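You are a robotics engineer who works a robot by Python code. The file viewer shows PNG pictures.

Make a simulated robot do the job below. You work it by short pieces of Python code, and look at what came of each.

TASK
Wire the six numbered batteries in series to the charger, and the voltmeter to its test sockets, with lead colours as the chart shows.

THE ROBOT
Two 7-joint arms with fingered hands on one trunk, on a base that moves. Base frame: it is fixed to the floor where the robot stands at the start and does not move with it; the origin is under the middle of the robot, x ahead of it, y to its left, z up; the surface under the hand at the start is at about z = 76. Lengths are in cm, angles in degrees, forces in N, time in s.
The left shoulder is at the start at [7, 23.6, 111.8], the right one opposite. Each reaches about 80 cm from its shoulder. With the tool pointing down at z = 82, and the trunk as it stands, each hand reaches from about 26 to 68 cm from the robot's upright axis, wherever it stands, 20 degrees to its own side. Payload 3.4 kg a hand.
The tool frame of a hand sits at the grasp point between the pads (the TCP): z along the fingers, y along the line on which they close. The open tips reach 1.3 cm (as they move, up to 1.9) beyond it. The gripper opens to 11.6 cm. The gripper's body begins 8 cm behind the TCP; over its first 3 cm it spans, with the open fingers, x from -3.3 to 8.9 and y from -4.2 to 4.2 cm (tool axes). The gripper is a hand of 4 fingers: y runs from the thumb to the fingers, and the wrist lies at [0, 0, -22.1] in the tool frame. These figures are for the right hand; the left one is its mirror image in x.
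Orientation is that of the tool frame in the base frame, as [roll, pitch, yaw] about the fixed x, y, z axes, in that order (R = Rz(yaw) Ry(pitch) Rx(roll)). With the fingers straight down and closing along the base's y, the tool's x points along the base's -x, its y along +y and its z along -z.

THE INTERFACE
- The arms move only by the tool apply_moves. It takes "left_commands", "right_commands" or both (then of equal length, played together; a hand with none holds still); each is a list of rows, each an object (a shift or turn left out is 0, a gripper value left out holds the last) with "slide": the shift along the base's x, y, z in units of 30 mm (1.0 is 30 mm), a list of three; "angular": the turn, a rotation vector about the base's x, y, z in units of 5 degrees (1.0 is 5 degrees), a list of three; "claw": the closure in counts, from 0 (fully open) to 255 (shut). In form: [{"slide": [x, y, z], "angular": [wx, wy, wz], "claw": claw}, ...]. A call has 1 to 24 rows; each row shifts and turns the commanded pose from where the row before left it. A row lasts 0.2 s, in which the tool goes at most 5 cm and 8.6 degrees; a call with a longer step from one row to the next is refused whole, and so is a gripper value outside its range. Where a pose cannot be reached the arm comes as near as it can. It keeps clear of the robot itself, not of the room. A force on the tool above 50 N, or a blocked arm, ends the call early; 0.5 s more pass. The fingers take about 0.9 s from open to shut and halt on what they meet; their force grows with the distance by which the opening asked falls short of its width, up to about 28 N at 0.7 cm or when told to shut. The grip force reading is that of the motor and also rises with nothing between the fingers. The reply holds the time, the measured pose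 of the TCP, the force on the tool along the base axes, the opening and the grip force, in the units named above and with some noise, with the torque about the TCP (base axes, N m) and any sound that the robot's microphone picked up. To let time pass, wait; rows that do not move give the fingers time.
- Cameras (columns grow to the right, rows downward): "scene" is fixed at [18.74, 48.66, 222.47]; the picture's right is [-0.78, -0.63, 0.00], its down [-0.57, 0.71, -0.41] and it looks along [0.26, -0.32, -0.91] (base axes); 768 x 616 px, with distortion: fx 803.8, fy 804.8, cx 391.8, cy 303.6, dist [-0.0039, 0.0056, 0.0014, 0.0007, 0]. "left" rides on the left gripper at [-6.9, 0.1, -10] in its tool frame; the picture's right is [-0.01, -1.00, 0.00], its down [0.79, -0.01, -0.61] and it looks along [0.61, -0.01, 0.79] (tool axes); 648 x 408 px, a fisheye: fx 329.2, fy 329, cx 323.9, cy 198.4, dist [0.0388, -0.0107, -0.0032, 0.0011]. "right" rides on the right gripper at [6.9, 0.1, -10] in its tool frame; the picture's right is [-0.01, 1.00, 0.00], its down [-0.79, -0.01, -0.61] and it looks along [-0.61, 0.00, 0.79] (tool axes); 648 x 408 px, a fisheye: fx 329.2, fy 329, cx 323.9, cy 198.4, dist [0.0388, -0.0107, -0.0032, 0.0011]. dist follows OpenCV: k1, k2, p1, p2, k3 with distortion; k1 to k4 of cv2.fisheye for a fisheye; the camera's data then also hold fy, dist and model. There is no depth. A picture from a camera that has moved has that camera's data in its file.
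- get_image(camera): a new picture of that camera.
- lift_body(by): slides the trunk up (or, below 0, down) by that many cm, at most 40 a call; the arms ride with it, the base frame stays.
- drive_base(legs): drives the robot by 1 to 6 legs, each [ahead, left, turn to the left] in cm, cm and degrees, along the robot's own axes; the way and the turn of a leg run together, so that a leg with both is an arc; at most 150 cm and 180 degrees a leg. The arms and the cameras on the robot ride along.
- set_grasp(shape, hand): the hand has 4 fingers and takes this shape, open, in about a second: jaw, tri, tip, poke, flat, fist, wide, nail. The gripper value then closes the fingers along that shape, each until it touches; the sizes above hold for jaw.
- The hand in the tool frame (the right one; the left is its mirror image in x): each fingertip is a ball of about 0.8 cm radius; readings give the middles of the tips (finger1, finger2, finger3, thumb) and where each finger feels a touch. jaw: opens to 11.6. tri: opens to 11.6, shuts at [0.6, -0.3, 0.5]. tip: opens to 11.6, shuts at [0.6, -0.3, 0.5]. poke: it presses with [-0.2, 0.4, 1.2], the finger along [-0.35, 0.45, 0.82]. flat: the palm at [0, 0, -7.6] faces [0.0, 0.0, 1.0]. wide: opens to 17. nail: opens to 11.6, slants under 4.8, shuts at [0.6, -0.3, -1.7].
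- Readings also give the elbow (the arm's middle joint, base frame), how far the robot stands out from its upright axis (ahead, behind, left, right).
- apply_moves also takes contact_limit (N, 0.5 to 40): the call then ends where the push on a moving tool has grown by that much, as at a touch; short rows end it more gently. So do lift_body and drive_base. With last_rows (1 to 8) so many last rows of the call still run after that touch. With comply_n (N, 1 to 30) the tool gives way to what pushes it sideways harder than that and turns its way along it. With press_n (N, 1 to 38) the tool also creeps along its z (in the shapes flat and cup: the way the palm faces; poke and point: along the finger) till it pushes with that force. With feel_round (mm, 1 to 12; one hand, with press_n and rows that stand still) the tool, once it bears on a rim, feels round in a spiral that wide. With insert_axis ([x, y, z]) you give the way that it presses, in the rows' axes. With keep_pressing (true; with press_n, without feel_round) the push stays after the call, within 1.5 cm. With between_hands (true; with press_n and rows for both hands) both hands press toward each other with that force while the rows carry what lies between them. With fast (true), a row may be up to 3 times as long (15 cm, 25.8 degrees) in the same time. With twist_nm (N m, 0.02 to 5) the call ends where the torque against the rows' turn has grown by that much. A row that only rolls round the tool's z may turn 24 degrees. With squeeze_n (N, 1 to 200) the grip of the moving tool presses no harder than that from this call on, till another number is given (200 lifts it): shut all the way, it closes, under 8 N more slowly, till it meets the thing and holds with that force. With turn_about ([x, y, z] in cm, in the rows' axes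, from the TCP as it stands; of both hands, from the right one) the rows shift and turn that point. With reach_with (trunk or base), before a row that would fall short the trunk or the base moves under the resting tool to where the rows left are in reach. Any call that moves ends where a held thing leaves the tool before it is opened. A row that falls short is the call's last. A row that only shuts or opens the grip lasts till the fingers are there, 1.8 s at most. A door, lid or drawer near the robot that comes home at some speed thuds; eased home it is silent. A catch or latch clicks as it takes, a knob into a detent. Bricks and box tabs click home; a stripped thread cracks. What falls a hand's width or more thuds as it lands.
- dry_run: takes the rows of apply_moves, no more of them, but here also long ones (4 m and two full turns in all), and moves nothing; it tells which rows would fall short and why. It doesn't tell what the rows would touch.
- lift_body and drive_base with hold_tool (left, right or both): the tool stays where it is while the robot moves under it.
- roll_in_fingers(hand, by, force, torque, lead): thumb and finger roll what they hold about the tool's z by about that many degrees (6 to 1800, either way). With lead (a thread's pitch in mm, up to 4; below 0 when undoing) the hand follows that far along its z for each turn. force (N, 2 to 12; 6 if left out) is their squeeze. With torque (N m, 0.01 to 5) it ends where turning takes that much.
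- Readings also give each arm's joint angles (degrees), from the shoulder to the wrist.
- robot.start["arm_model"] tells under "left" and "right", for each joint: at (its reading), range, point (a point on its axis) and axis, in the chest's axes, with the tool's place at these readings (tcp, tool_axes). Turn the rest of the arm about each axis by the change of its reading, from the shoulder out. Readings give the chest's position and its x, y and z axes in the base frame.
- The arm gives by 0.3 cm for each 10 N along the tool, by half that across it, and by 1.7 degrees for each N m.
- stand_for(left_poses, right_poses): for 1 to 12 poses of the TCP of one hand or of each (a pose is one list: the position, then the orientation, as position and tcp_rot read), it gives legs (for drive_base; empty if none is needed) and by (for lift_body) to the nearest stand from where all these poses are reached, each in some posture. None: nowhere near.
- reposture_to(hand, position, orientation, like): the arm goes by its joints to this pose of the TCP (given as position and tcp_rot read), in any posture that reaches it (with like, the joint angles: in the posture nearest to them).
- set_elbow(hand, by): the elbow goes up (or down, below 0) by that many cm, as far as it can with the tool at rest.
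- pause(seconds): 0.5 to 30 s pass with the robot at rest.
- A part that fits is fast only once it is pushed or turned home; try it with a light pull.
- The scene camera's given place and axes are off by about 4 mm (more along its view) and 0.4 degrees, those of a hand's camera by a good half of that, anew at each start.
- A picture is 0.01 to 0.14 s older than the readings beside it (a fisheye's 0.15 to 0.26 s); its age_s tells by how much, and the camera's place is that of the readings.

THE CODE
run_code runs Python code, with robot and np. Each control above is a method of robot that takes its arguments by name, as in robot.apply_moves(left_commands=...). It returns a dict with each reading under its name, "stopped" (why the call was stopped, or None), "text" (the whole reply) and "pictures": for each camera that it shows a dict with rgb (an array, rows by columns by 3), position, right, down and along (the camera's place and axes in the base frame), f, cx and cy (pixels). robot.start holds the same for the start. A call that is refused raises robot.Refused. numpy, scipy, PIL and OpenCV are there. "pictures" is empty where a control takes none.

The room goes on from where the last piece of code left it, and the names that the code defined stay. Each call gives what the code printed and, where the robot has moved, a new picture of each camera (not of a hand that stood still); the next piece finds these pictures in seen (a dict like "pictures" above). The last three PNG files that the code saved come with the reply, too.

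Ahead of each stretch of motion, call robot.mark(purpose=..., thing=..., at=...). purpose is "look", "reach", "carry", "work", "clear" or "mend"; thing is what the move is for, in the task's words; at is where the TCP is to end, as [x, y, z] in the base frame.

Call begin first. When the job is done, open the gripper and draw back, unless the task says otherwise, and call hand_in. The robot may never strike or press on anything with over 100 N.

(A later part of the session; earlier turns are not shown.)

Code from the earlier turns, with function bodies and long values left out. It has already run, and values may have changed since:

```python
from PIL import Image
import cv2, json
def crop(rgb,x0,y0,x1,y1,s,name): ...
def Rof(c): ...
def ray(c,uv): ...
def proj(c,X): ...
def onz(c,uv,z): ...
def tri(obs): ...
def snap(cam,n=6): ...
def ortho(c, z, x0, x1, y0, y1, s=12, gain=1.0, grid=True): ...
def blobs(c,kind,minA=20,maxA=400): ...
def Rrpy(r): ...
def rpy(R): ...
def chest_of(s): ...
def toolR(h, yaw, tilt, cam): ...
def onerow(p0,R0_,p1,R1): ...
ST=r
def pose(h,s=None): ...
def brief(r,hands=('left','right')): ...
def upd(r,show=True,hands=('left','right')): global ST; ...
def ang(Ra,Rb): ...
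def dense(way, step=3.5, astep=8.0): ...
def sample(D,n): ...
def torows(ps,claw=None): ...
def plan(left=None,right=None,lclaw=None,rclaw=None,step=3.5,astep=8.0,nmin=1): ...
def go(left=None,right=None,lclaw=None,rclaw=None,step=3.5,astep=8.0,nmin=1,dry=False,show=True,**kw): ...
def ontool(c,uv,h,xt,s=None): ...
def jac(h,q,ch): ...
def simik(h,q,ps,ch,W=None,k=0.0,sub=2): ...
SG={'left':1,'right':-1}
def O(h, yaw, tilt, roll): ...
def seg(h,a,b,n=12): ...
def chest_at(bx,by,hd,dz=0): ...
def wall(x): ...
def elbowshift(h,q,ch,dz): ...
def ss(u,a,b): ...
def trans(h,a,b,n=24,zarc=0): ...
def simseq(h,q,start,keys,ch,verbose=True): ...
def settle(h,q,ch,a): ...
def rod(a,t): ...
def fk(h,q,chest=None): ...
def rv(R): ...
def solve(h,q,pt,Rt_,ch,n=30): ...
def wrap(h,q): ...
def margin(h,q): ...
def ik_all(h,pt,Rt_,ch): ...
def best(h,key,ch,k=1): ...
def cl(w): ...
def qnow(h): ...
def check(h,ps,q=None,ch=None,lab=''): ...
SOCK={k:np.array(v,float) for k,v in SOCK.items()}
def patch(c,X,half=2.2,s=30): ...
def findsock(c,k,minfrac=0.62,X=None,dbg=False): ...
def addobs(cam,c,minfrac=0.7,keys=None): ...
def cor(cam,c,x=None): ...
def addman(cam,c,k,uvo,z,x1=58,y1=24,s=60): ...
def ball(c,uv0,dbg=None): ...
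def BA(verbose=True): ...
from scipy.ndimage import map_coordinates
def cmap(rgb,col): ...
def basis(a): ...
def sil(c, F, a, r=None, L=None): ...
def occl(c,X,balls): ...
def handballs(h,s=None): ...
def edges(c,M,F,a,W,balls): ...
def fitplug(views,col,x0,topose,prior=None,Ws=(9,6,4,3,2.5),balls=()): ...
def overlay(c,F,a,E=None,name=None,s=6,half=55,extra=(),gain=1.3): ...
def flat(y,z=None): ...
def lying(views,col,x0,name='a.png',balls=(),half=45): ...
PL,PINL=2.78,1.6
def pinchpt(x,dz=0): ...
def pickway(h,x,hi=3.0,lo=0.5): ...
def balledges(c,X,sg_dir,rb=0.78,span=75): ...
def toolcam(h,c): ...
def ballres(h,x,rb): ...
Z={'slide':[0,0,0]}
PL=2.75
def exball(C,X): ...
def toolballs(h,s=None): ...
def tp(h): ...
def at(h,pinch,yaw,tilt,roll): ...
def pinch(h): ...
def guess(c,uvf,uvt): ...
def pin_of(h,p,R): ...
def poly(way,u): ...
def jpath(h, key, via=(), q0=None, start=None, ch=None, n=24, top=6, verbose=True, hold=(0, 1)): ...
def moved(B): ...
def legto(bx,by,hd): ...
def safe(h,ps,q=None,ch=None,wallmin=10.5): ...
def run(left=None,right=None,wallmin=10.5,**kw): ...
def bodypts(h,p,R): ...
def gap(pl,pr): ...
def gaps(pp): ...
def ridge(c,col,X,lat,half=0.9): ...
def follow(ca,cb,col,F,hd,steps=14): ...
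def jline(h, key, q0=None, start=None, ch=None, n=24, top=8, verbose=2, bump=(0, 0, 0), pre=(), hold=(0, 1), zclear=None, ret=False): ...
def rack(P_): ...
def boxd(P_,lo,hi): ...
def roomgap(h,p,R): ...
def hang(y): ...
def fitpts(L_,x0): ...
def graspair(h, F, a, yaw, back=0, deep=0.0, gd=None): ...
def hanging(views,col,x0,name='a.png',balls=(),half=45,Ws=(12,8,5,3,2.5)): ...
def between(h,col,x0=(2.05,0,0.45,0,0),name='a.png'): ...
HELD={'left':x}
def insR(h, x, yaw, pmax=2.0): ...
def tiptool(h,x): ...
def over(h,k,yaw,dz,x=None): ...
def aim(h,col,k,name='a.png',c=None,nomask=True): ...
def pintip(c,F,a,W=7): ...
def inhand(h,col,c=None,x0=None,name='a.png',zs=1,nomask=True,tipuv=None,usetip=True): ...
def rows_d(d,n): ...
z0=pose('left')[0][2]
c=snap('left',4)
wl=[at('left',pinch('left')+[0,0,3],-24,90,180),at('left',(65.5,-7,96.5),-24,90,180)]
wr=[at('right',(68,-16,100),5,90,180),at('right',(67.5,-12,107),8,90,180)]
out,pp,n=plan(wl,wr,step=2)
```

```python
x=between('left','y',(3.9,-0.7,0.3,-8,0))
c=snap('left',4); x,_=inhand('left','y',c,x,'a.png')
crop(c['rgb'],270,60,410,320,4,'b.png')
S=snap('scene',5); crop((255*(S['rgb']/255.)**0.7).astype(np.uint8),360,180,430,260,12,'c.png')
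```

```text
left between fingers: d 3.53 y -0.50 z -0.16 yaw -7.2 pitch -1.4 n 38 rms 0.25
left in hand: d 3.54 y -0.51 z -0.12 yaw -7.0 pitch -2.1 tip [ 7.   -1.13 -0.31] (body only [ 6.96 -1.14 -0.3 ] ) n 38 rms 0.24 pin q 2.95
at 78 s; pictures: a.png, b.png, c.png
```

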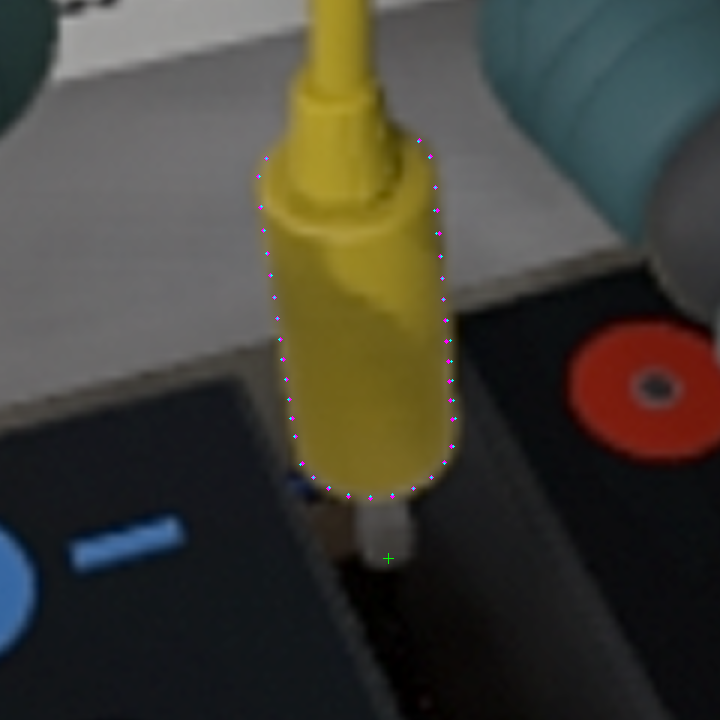

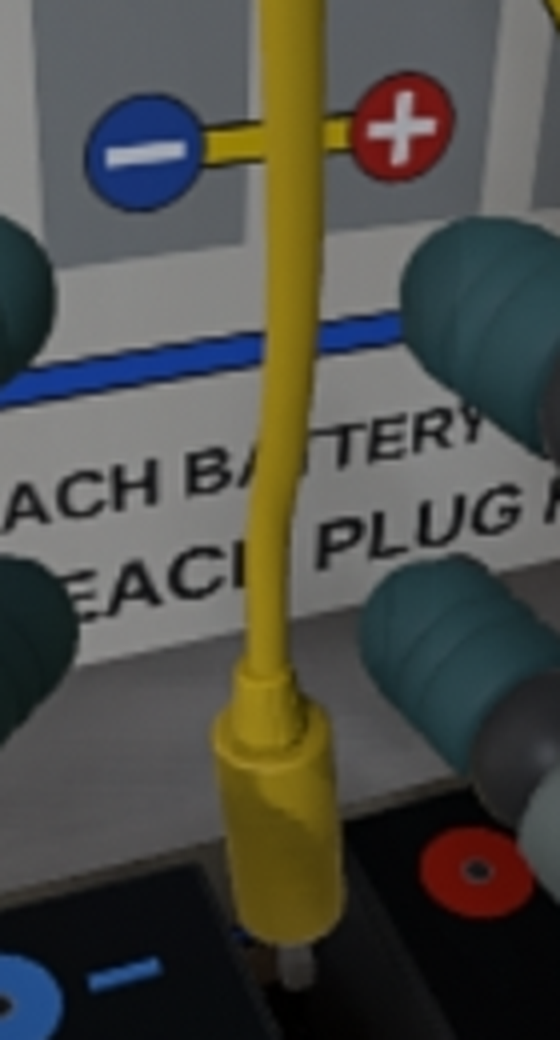

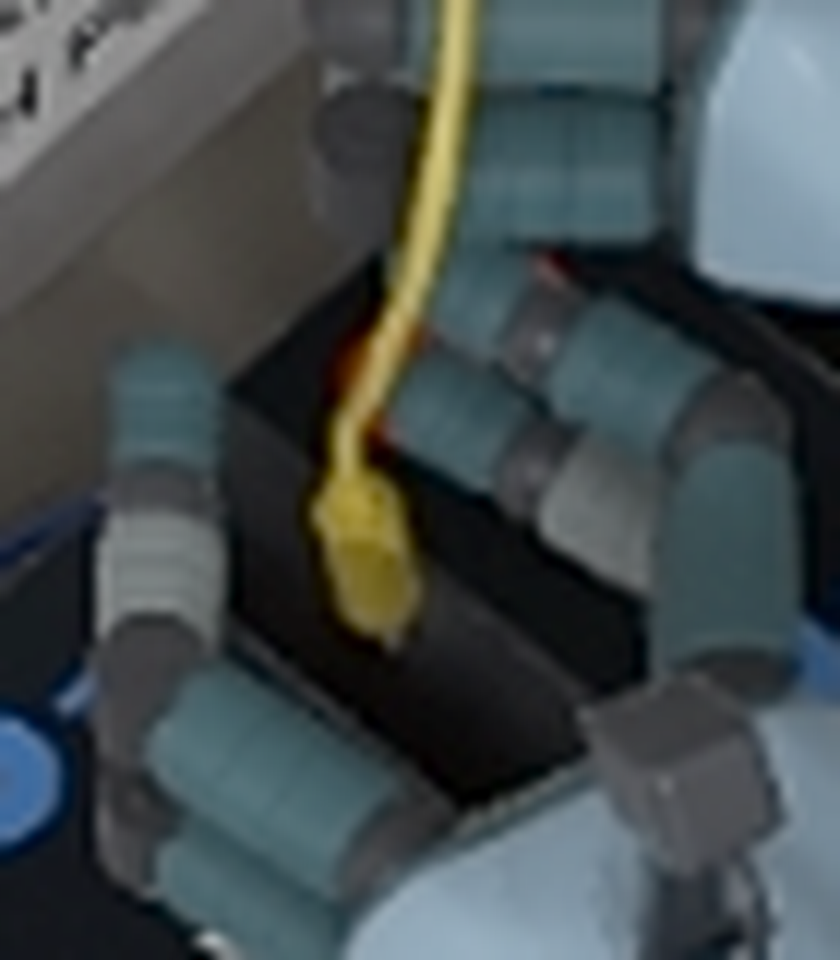

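```python
p,R=pose('left'); d=R@np.array([-0.05,-0.48,-0.55])
r=upd(robot.apply_moves(left_commands=[{'slide':(d/3).tolist(),'claw':cl(2.0)},Z,Z]),False)
x=between('left','y',(3.6,0,0.4,-7,0))
r=upd(robot.apply_moves(left_commands=[{'claw':255},Z,Z,Z,Z],squeeze_n=15),True,('left',))
c=snap('left',4); x,_=inhand('left','y',c,x,'b.png',nomask=False)
```

```text
left between fingers: d 3.78 y -0.05 z 0.54 yaw -7.3 pitch -0.7 n 38 rms 0.21
t 81.4 stopped: None
  left p [64.4, -7.09, 99.9] rot [35.7, 89.7, 11.7] F [0.0, -0.4, -0.2] T [0.02, 0.01, -0.03] w 0.0 gf 9.2
     q [95.3, 8.7, -117.6, 90.4, -4.1, -72.3, -151.8] elb [43.29, 29.26, 113.74] tips [[-1.95, 0.52, 0.64], [1.91, 0.83, 0.46], [1.97, -0.87, 0.49], [-1.9, -0.59, 0.62]]
    left_mean force: [-0.02, 0.09, -0.05]
    left_touch: [-, [2.03, 0.29, 0.48], [1.93, -0.24, 0.52], -]
    right_mean force: [0.21, -0.11, -0.11]
    left joints allow a turn about the tool's z of: [50.0, -290.0]
    stands out: [70.0, 26.3, 31.8, 43.8]
    chest position: [3.51, 13.67, 112.23]
left in hand: d 3.58 y -0.07 z 0.48 yaw -7.2 pitch -8.4 tip [ 6.99 -0.71 -0.27] (body only [ 7.13 -0.7  -0.02] ) n 31 rms 0.13 pin q 3.07
at 81 s; pictures: scene, left, a.png, b.png
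```

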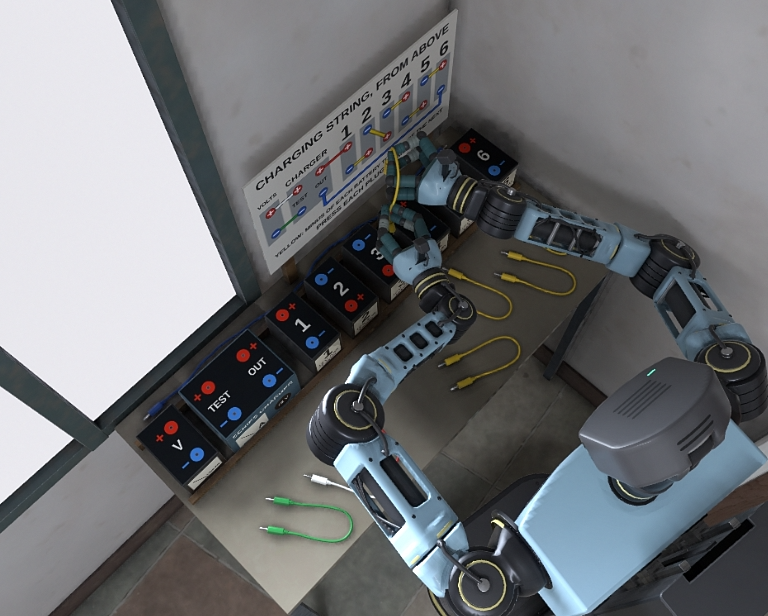

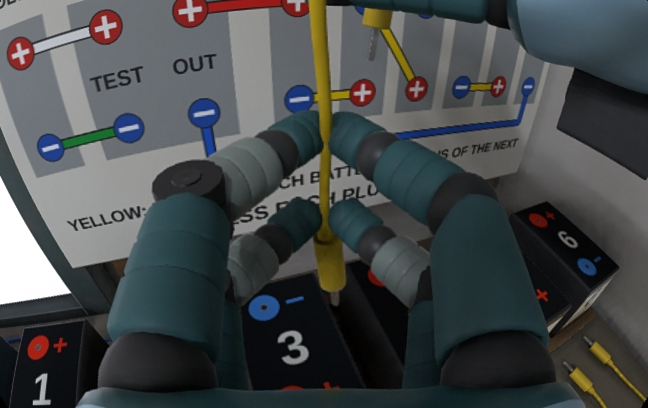

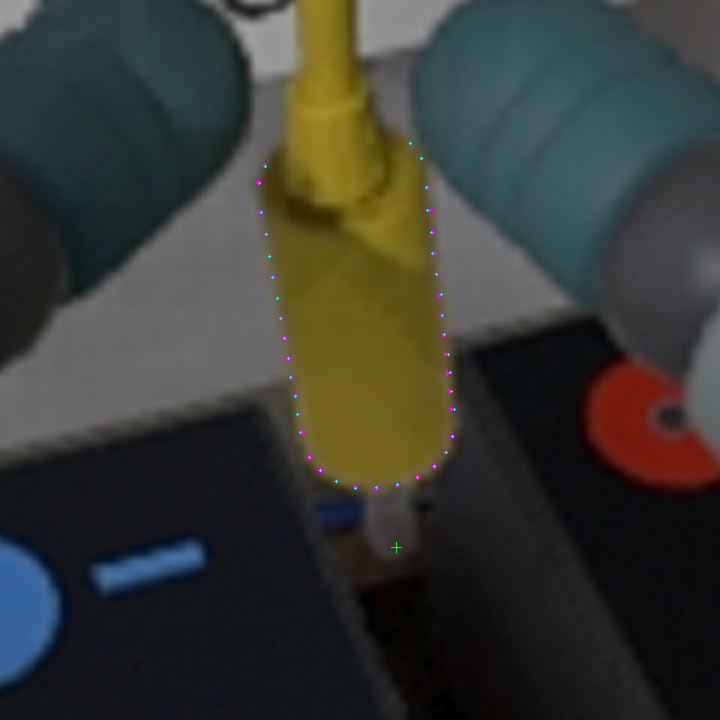

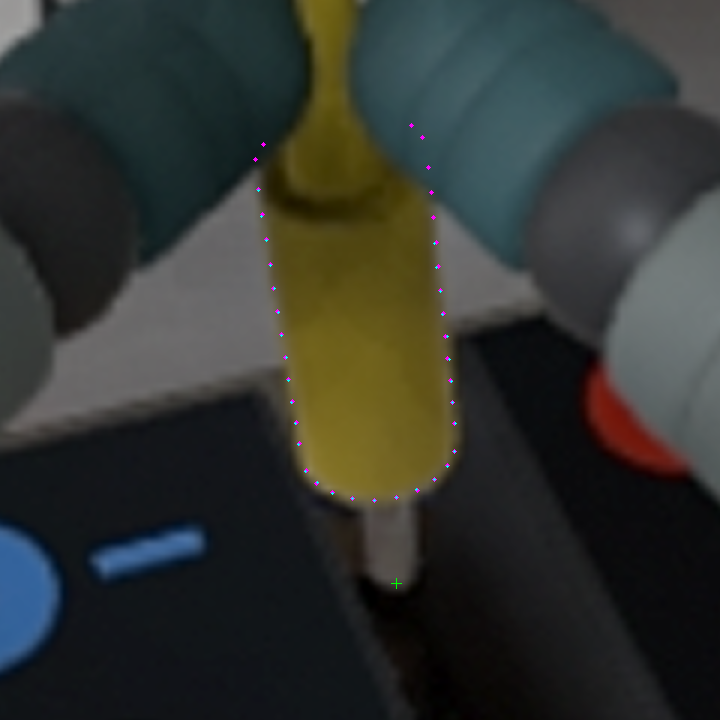

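```python
HELD['left']=x
def over(h,k,yaw,dz,x=None,pmax=8):
    x=HELD[h] if x is None else x; R=insR(h,x,yaw,pmax); return SOCK[k]+[0,0,dz]-R@tiptool(h,x),R
wl=[over('left','3-',-24,3.0),over('left','3-',-24,0.6)]; wr=[at('right',(68.5,-17.5,99),5,90,180)]
out,pp,n=plan(wl,wr,step=2); print(gaps(pp).round(1),[round(roomgap('left',*x),1) for x in pp['left']])
robot.mark(purpose='carry',thing='yellow lead, plug for battery 3 minus',at=wl[-1][0].round(1).tolist())
r=run(wl,wr,step=2)
c=snap('left',8); e,a=aim('left','y','3-',c=c,nomask=False)
crop((255*(c['rgb']/255.)**0.55).astype(np.uint8),300,270,370,340,12,'b.png')
```

```text
[1.7 2.3 2.9 3.2 3.1 3.6 4.4] [10.4, 9.1, 7.4, 5.9, 4.4, 2.9, 1.2]
 left q [  85    5 -127   70  -21  -68 -141] elb [ 42.  28. 108.] elb zmin 108 wall(elb,wrist) 71.5 45.8 wrist zmin 90 margin 20 err 0.0 dq 4
 right q [ 46  31 -45  86  -3 -20 142] elb [ 19. -28.  97.] elb zmin 97 wall(elb,wrist) 13.6 24.9 wrist zmin 101 margin 30 err 0.0 dq 2
t 83.1 stopped: None
  left p [69.73, -5.13, 93.0] rot [41.0, 79.2, 16.7] F [-4.7, -8.5, 8.8] T [0.14, -0.06, 0.04] w 0.0 gf 15.3
     q [84.4, 4.8, -126.9, 70.0, -21.7, -67.9, -141.5] elb [42.42, 28.03, 107.9] tips [[-1.95, 0.42, 0.59], [1.91, 0.83, 0.46], [1.97, -0.87, 0.49], [-1.79, -0.69, 0.61]]
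  right p [70.5, -17.03, 100.79] rot [84.1, -88.8, 100.5] F [4.5, 7.3, -9.3] T [-0.66, -0.35, -0.65] w 0.01 gf 27.8
     q [45.0, 29.7, -44.1, 85.5, -3.9, -19.9, 140.7] elb [19.27, -27.03, 96.29] tips [[1.93, 0.73, -1.68], [-1.91, 0.5, -2.1], [-1.93, -0.51, -2.07], [1.88, -0.5, -1.59]]
    left_touch: [-, [1.95, 0.3, 0.46], [2.02, -0.33, 0.5], -]
    left joints allow a turn about the tool's z of: [40.0, -350.0]
    right joints allow a turn about the tool's z of: [120.0, -360.0]
    stands out: [72.6, 26.3, 31.0, 43.3]
    chest position: [3.45, 13.7, 112.35]
left in hand: d 3.76 y -0.04 z 0.59 yaw -6.1 pitch -3.0 tip [ 7.23 -0.61  0.31] (body only [ 7.35 -0.6   0.59] ) n 31 rms 0.13 pin q 2.56
tip [70.99 -5.21 85.81] axis [ 0.09 -0.02 -1.  ] socket seen (array([70.3 , -4.73, 85.02]), np.float64(1.18), 1.0) map [70.6  -4.88 85.02] => socket-tip [-0.7   0.48 -0.79] cam-tcp minus reading [-0.07  0.21 -0.06]
at 83 s; pictures: scene, right, left, a.png, b.png
```

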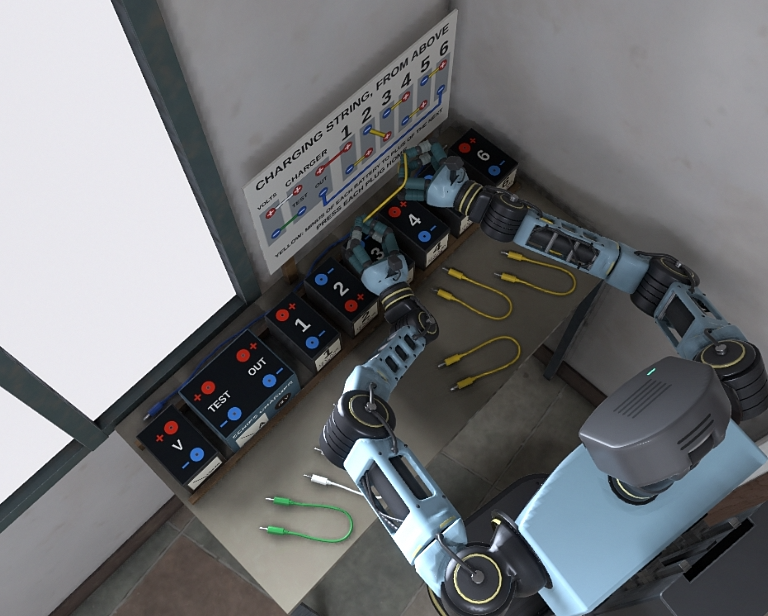

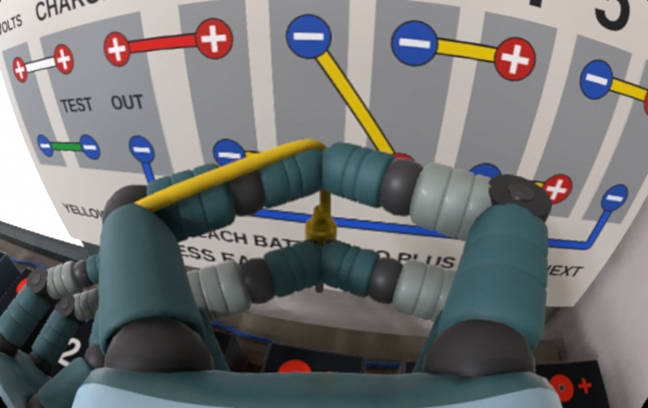

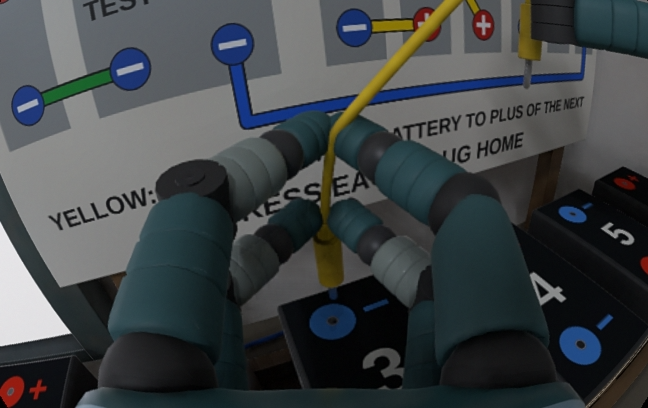

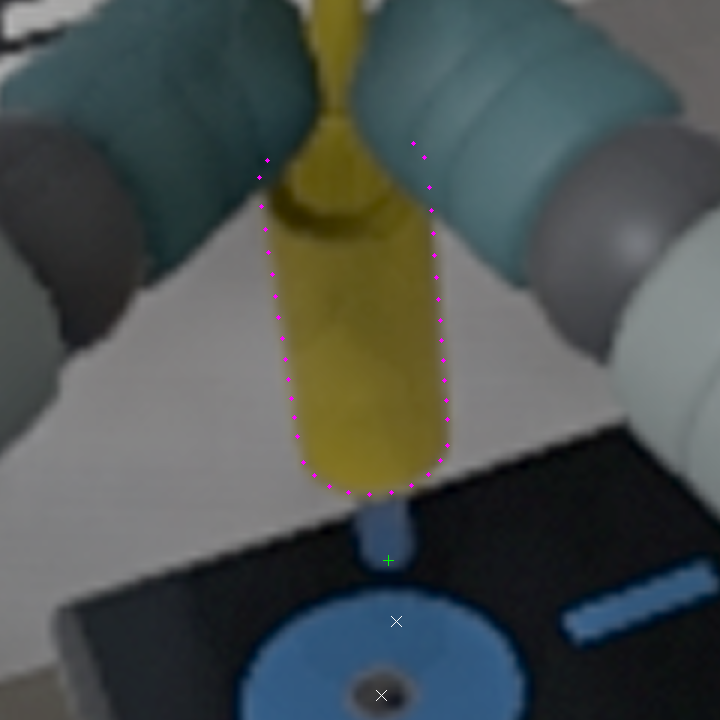

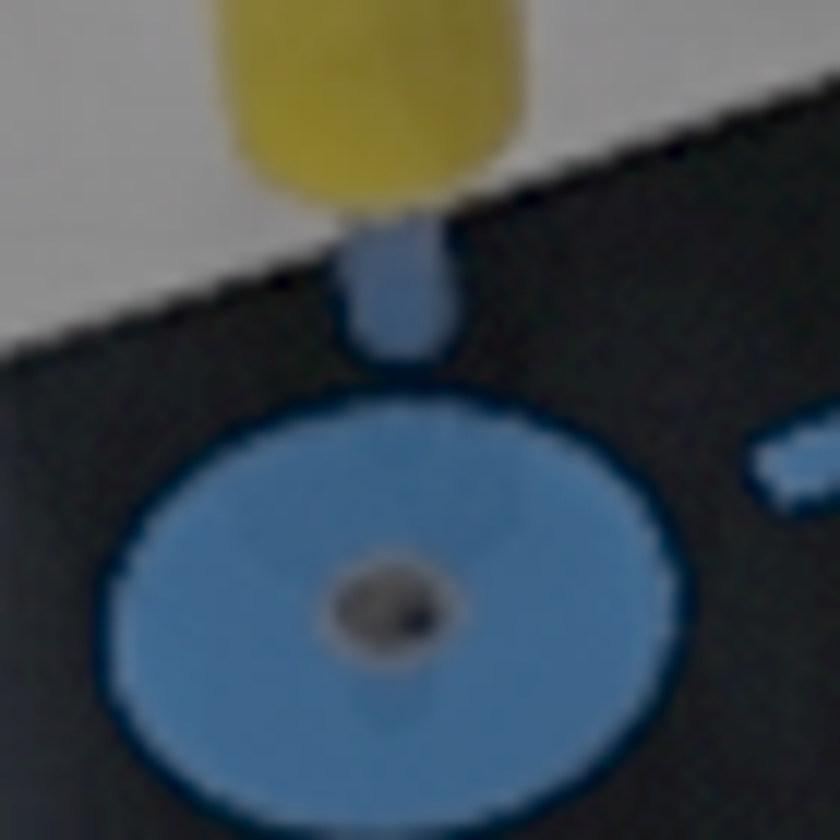

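```python
wr=[at('right',(69.5,-18,94),5,90,180)]
out,pp,n=plan(right=wr,step=1.5); print(gaps(pp).round(1))
robot.mark(purpose='mend',thing='yellow lead, slacken the cord',at=wr[-1][0].round(1).tolist())
r=run(right=wr,step=1.5,show=False); brief(r)
c=snap('left',8); e,a=aim('left','y','3-',c=c,nomask=False)
```

```text
[3.7 3.  2.5 2.2 2.2]
 right q [ 41  26 -41  78  -9 -12 141] elb [ 19. -25.  94.] elb zmin 94 wall(elb,wrist) 15.1 24.5 wrist zmin 96 margin 31 err 0.0 dq 2
t 84.4 stopped: None
  left p [70.04, -4.81, 92.7] rot [40.8, 79.6, 16.7] F [0.3, -0.5, 0.8] T [-0.01, -0.02, -0.01] w 0.0 gf 14.4
     q [84.1, 5.0, -127.0, 69.8, -21.6, -67.9, -141.2] elb [42.05, 27.89, 107.72] tips [[-1.95, 0.42, 0.59], [1.91, 0.83, 0.46], [1.97, -0.87, 0.49], [-1.83, -0.59, 0.62]]
  right p [70.88, -18.34, 95.94] rot [-91.8, -88.8, -82.5] F [0.9, 0.3, -0.8] T [0.0, 0.01, 0.0] w 0.01 gf 27.6
     q [40.6, 26.9, -40.6, 78.0, -5.7, -10.6, 139.8] elb [18.71, -25.99, 94.6] tips [[1.93, 0.73, -1.68], [-1.91, 0.5, -2.1], [-1.93, -0.51, -2.07], [1.88, -0.5, -1.59]]
    left_touch: [-, [2.07, 0.29, 0.5], [1.96, -0.28, 0.53], -]
    right joints allow a turn about the tool's z of: [140.0, -360.0]
    stands out: [73.4, 26.3, 31.1, 42.0]
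    chest position: [3.45, 13.7, 112.35]
left in hand: d 4.03 y -0.09 z 0.01 yaw -5.6 pitch 7.5 tip [ 7.45 -0.63  0.74] (body only [ 7.29 -0.67  0.14] ) n 35 rms 1.75 pin q 2.24
tip [71.53 -5.22 85.4 ] axis [ 0.25 -0.09 -0.96] socket seen (array([70.61, -4.99, 85.02]), np.float64(1.21), 0.97) map [70.6  -4.88 85.02] => socket-tip [-0.91  0.23 -0.39] cam-tcp minus reading [-0.23  0.08  0.01]
at 84 s; pictures: scene, right, left, a.png
```

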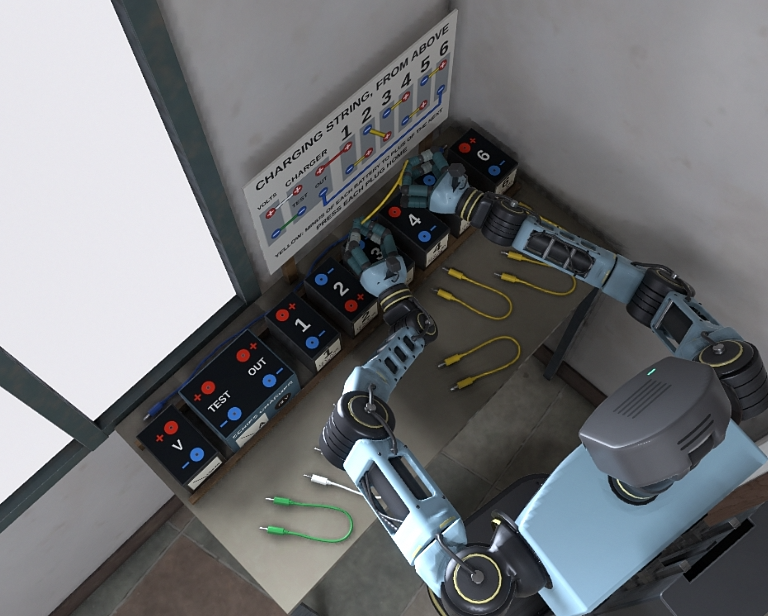

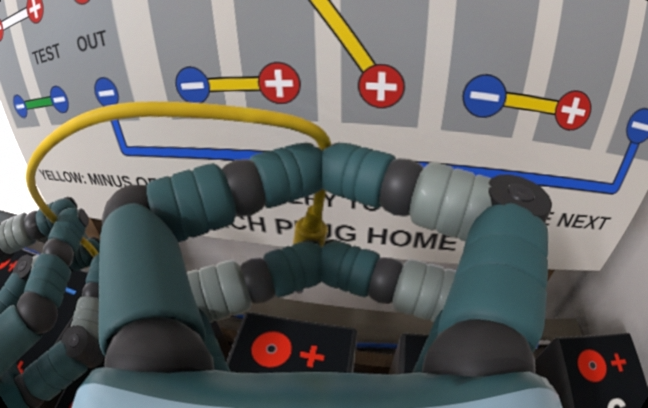

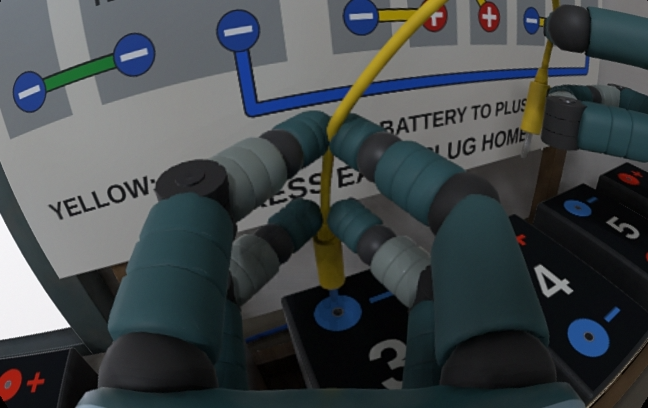

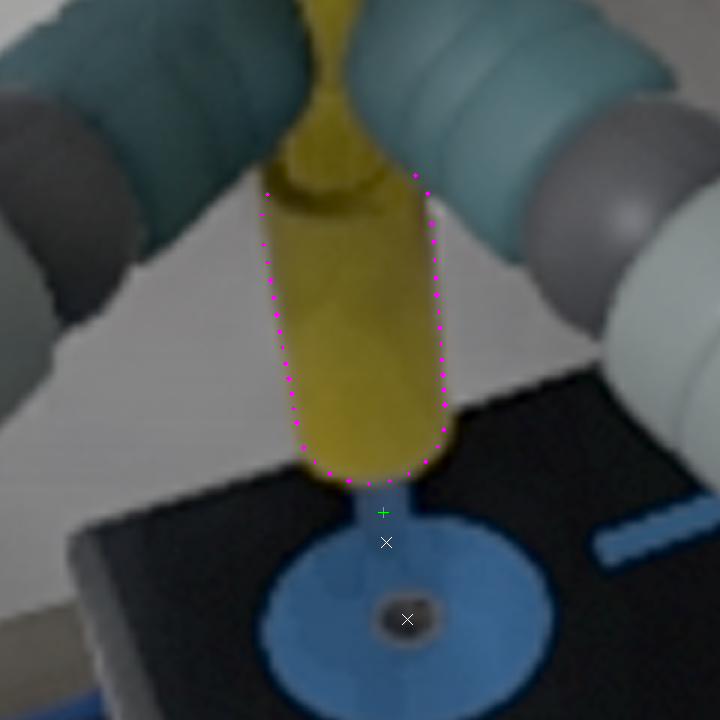

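```python
def reararcs(c,F,a):
    B=F-a*PL; o=c['position']-B; e1=o-a*(o@a); e1/=np.linalg.norm(e1); e2=np.cross(a,e1); th=np.radians(np.linspace(-50,50,11))
    N=np.cos(th)[:,None]*e1+np.sin(th)[:,None]*e2
    return np.r_[B+0.37*N,B+0.585*N],np.r_[N,N]
def rearfind(c,F,a,W=6):
    L_=np.log(c['rgb'].astype(float).max(2)+15); P_,N=reararcs(c,F,a); uv=proj(c,P_); n=proj(c,P_+0.01*N)-uv; n/=np.linalg.norm(n,axis=1)[:,None]
    u=n[5]; ts=np.arange(-W,W+0.01,0.2); sc=[]
    for t in ts:
        Q=uv+t*u; g=map_coordinates(L_,(Q+0.7*n).T[::-1],order=1)-map_coordinates(L_,(Q-0.7*n).T[::-1],order=1); sc.append(abs(g[:11].mean())+abs(g[11:].mean()))
    sc=np.array(sc); i=sc.argmax(); return uv[5]+ts[i]*u,u,ts[i],sc[i]
def touchz(h):
    import re
    for l in ST['text'].split('\n'):
        if l.startswith(h+'_touch'):
            T=[np.array(eval(m)) for m in re.findall(r'\[[-\d\., ]+\]',l)]; T=[t for t in T if len(t)==3 and t[0]*SG[h]>0]
            if T: return np.mean(T,0)
    T=np.array(ST[h+'_fingertips']); return T[T[:,0]*SG[h]>0].mean(0)
def inhand2(h,col,c=None,x0=None,name='a.png',z=None,zs=0.04,tipuv=None):
    c=c or snap(h,6); tc=cor(h,toolcam(h,c)); x0=np.array(x0,float); x0[2]=touchz(h)[2] if z is None else z
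    balls=[(b,rb-0.1) for b,rb in toolballs(h)]; pr=lambda y:(y-x0)/[0.3,0.5,zs,20,25]
    x,E,s=fitplug([tc],col,x0,tp(h),prior=pr,balls=balls,Ws=(9,6,4,3,2.5)); xa=x.copy()
    uv,u,t,q=rearfind(tc,*tp(h)(x))
    def pr2(y):
        F,a=tp(h)(y); r=[pr(y),np.tile([(proj(tc,reararcs(tc,F,a)[0][5])-uv)@u/0.7],6)]
        if tipuv is not None: r.append(np.tile((proj(tc,F+a*(PINL-0.2))-tipuv)/0.8,3))
        return np.concatenate(r)
    x,E,s=fitplug([tc],col,x,tp(h),prior=pr2,balls=balls,Ws=(4,3,2.5)); F,a=tp(h)(x); pu,pq=pintip(tc,F,a,4)
    print(h,'in hand: d %.2f y %.2f z %.2f yaw %.1f pitch %.1f'%tuple(x),'tip',F+a*PINL,'(outline only',tiptool(h,xa),') n',len(E[0][0]),'rms %.2f rear shift %.1f q %.2f'%(0.6*np.sqrt(np.mean(s.fun**2)),t,q),'pin off',pu-proj(tc,F+a*(PINL-0.2)),'q %.1f'%pq)
    return x,tc
def aim(h,col,k,name='a.png',c=None,**kw):
    c=c or snap(h,8); x,tc=inhand2(h,col,c,HELD[h],None,**kw); HELD[h]=x
    cw=cor(h,c); R=Rof(cw).T@Rof(tc); p=cw['position']-R@tc['position']
    F,a=tp(h)(x); F=p+R@F; a=R@a; tip=F+a*PINL
    f=findsock(cw,k,0.3); Xs=f[1] if f else SOCK[k]
    print('tip',tip,'axis',a,'socket seen',None if f is None else (f[1],round(float(f[2]),2),round(f[3],2)),'map',SOCK[k],'=> socket-tip',Xs-tip)
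    im=overlay(cw,F,a,None,None,half=60,extra=[Xs,np.r_[tip[:2],Xs[2]]],gain=1.7); raw=overlay(cw,F,a,None,None,half=60,gain=1.7)
    u0=proj(cw,F-a*0.8); x0=int(u0[0]-60); y0=int(u0[1]-60)
    for uv in proj(cw,reararcs(cw,F,a)[0][::2]): cv2.circle(im,tuple(int(round(v)) for v in (uv-[x0,y0]+0.5)*6-0.5),1,(255,0,0),-1)
    t=proj(cw,tip); raw=cv2.resize((255*(c['rgb']/255.)**0.55).astype(np.uint8)[max(0,int(t[1])-30):int(t[1])+30,int(t[0])-30:int(t[0])+30],(720,720),interpolation=cv2.INTER_CUBIC)
    if name: Image.fromarray(np.hstack([im,raw])).save(name)
    return Xs-tip,a
HELD['left']=np.array([3.6,-0.05,0.5,-6,-6]); e,a=aim('left','y','3-',c=c)
```

```text
left in hand: d 3.73 y -0.05 z 0.52 yaw -6.5 pitch -4.5 tip [ 7.18 -0.65  0.11] (outline only [ 7.35 -0.65  0.31] ) n 32 rms 0.29 rear shift -2.6 q 0.31 pin off [-0.25 -1.  ] q 1.9
tip [70.9  -4.99 85.59] axis [ 0.06 -0.02 -1.  ] socket seen (array([70.61, -4.99, 85.02]), 1.21, 0.97) map [70.6  -4.88 85.02] => socket-tip [-0.29  0.01 -0.57]
at 84 s; pictures: a.png
```

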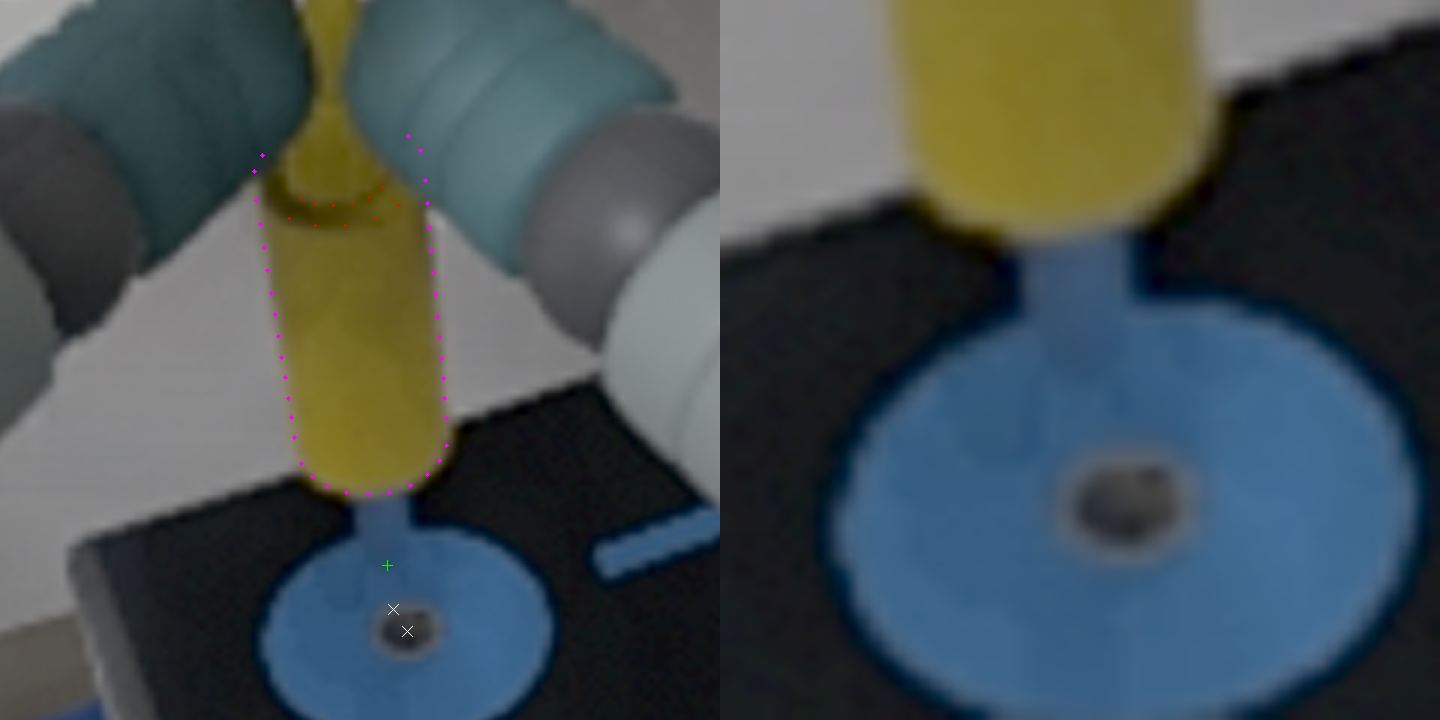

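```python
robot.mark(purpose='work',thing='yellow lead, plug into battery 3 minus',at=(pose('left')[0]+[-0.3,0,-2.2]).round(1).tolist())
r=upd(robot.apply_moves(left_commands=rows_d([e[0],e[1],-0.25],1)+[Z]),False)
e,a=aim('left','y','3-')
```

```text
left in hand: d 3.72 y -0.04 z 0.52 yaw -6.7 pitch -4.5 tip [ 7.17 -0.66  0.1 ] (outline only [ 7.33 -0.65  0.29] ) n 31 rms 0.22 rear shift -2.4 q 0.31 pin off [-0.25 -0.75] q 1.5
tip [70.61 -4.74 85.23] axis [ 0.06 -0.02 -1.  ] socket seen (array([70.19, -4.64, 85.02]), 1.18, 0.97) map [70.6  -4.88 85.02] => socket-tip [-0.42  0.1  -0.22]
at 85 s; pictures: scene, a.png
```

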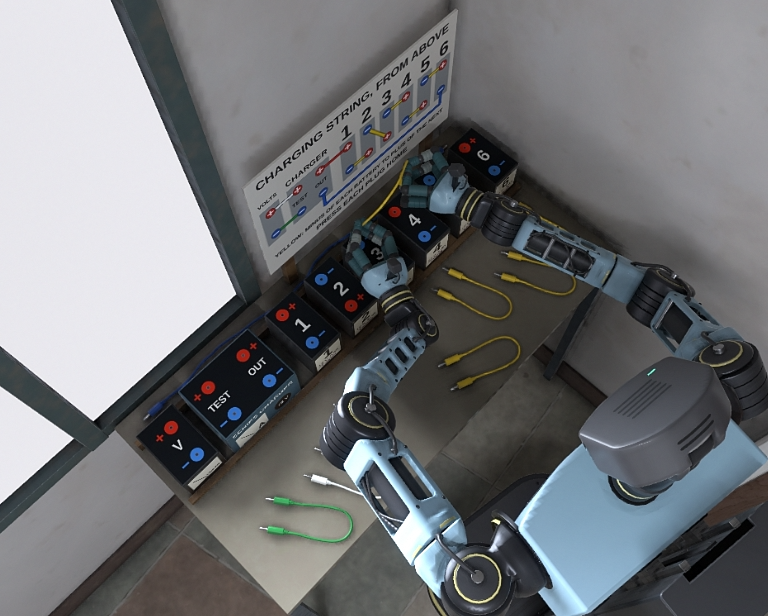

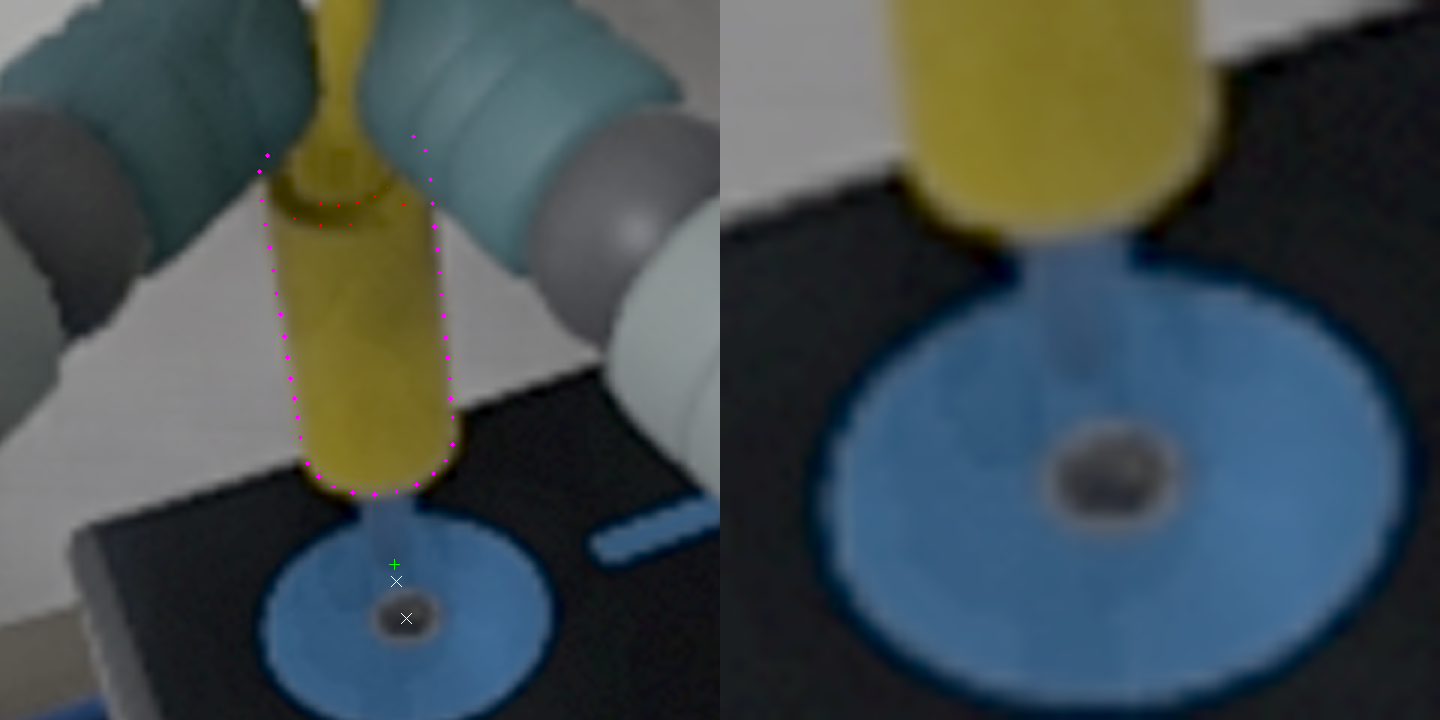

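```python
r=upd(robot.pause(seconds=0.5),False)
e,a=aim('left','y','3-')
```

```text
left in hand: d 3.67 y -0.05 z 0.49 yaw -6.5 pitch -4.9 tip [ 7.12 -0.65  0.05] (outline only [ 7.28 -0.65  0.23] ) n 31 rms 0.25 rear shift -2.4 q 0.28 pin off [-0.75  0.  ] q 1.3
tip [70.54 -4.72 85.25] axis [ 0.05 -0.02 -1.  ] socket seen (array([70.47, -4.69, 85.02]), 1.19, 0.94) map [70.6  -4.88 85.02] => socket-tip [-0.06  0.03 -0.23]
at 86 s; pictures: scene, a.png
```

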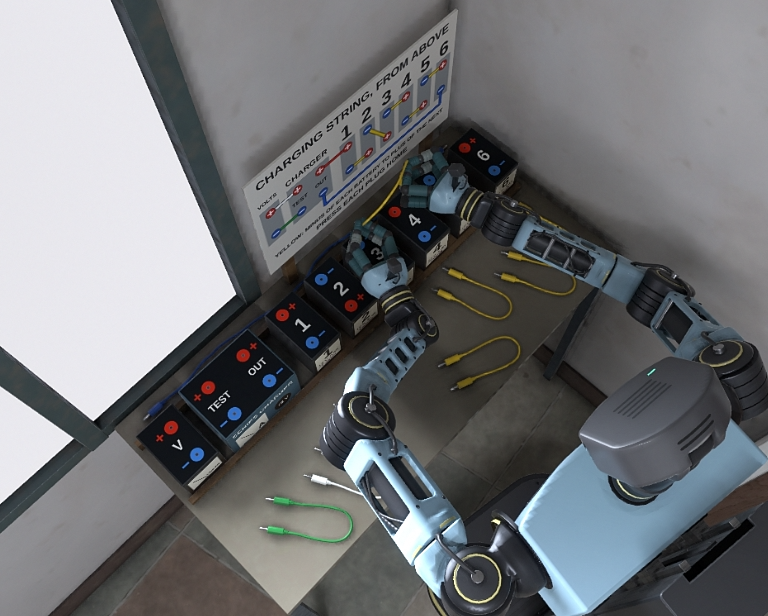

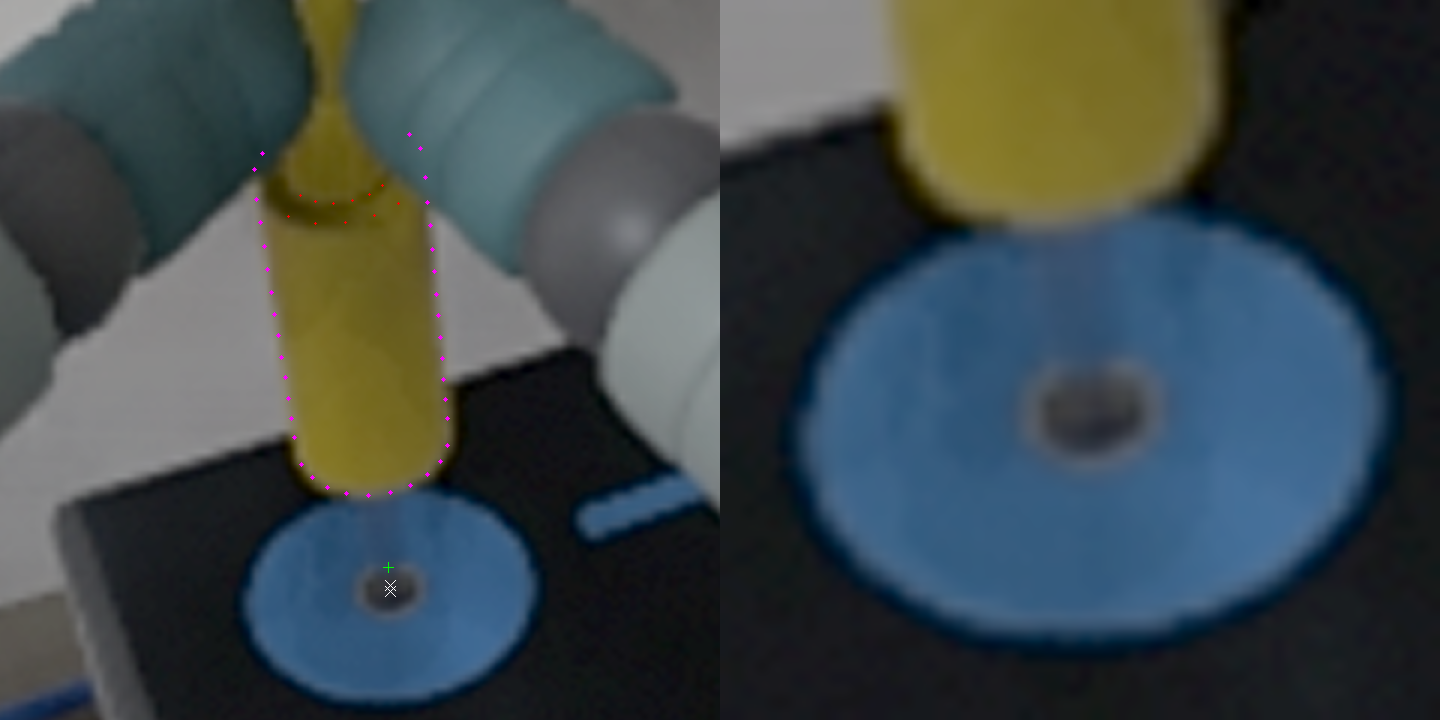

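```python
z0=pose('left')[0][2]
r=upd(robot.apply_moves(left_commands=rows_d([-0.03,0.0,-1.0],6)+[Z,Z],contact_limit=5),True,('left',))
print('went down',z0-pose('left')[0][2])
e,a=aim('left','y','3-')
```

```text
t 87.3 stopped: None
  left p [69.53, -4.76, 91.47] rot [40.1, 79.5, 16.0] F [-0.7, 0.7, 3.1] T [0.03, -0.05, 0.0] w 0.0 gf 15.2
     q [81.9, 4.8, -125.9, 68.6, -23.5, -68.1, -141.4] elb [42.04, 27.97, 106.56] tips [[-1.95, 0.42, 0.59], [1.91, 0.83, 0.46], [1.97, -0.87, 0.49], [-1.83, -0.59, 0.62]]
    left_mean force: [-0.34, -0.06, 3.94]
    left_touch: [-, [1.95, 0.24, 0.51], [1.98, -0.29, 0.45], -]
    right_mean force: [0.26, 0.09, -0.03]
    left joints allow a turn about the tool's z of: [40.0, -350.0]
    stands out: [73.4, 26.3, 31.1, 42.1]
    chest position: [3.39, 13.74, 112.02]
went down 0.8100000000000023
left in hand: d 3.57 y -0.06 z 0.48 yaw -5.6 pitch -5.6 tip [ 7.02 -0.56 -0.02] (outline only [ 7.01 -0.56 -0.04] ) n 31 rms 0.25 rear shift 0.2 q 0.19 pin off [-2.75 -4.  ] q 2.0
tip [70.47 -4.86 84.46] axis [ 0.05  0.   -1.  ] socket seen (array([70.5 , -4.85, 85.02]), 1.19, 0.81) map [70.6  -4.88 85.02] => socket-tip [0.03 0.01 0.55]
at 87 s; pictures: scene, left, a.png
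```

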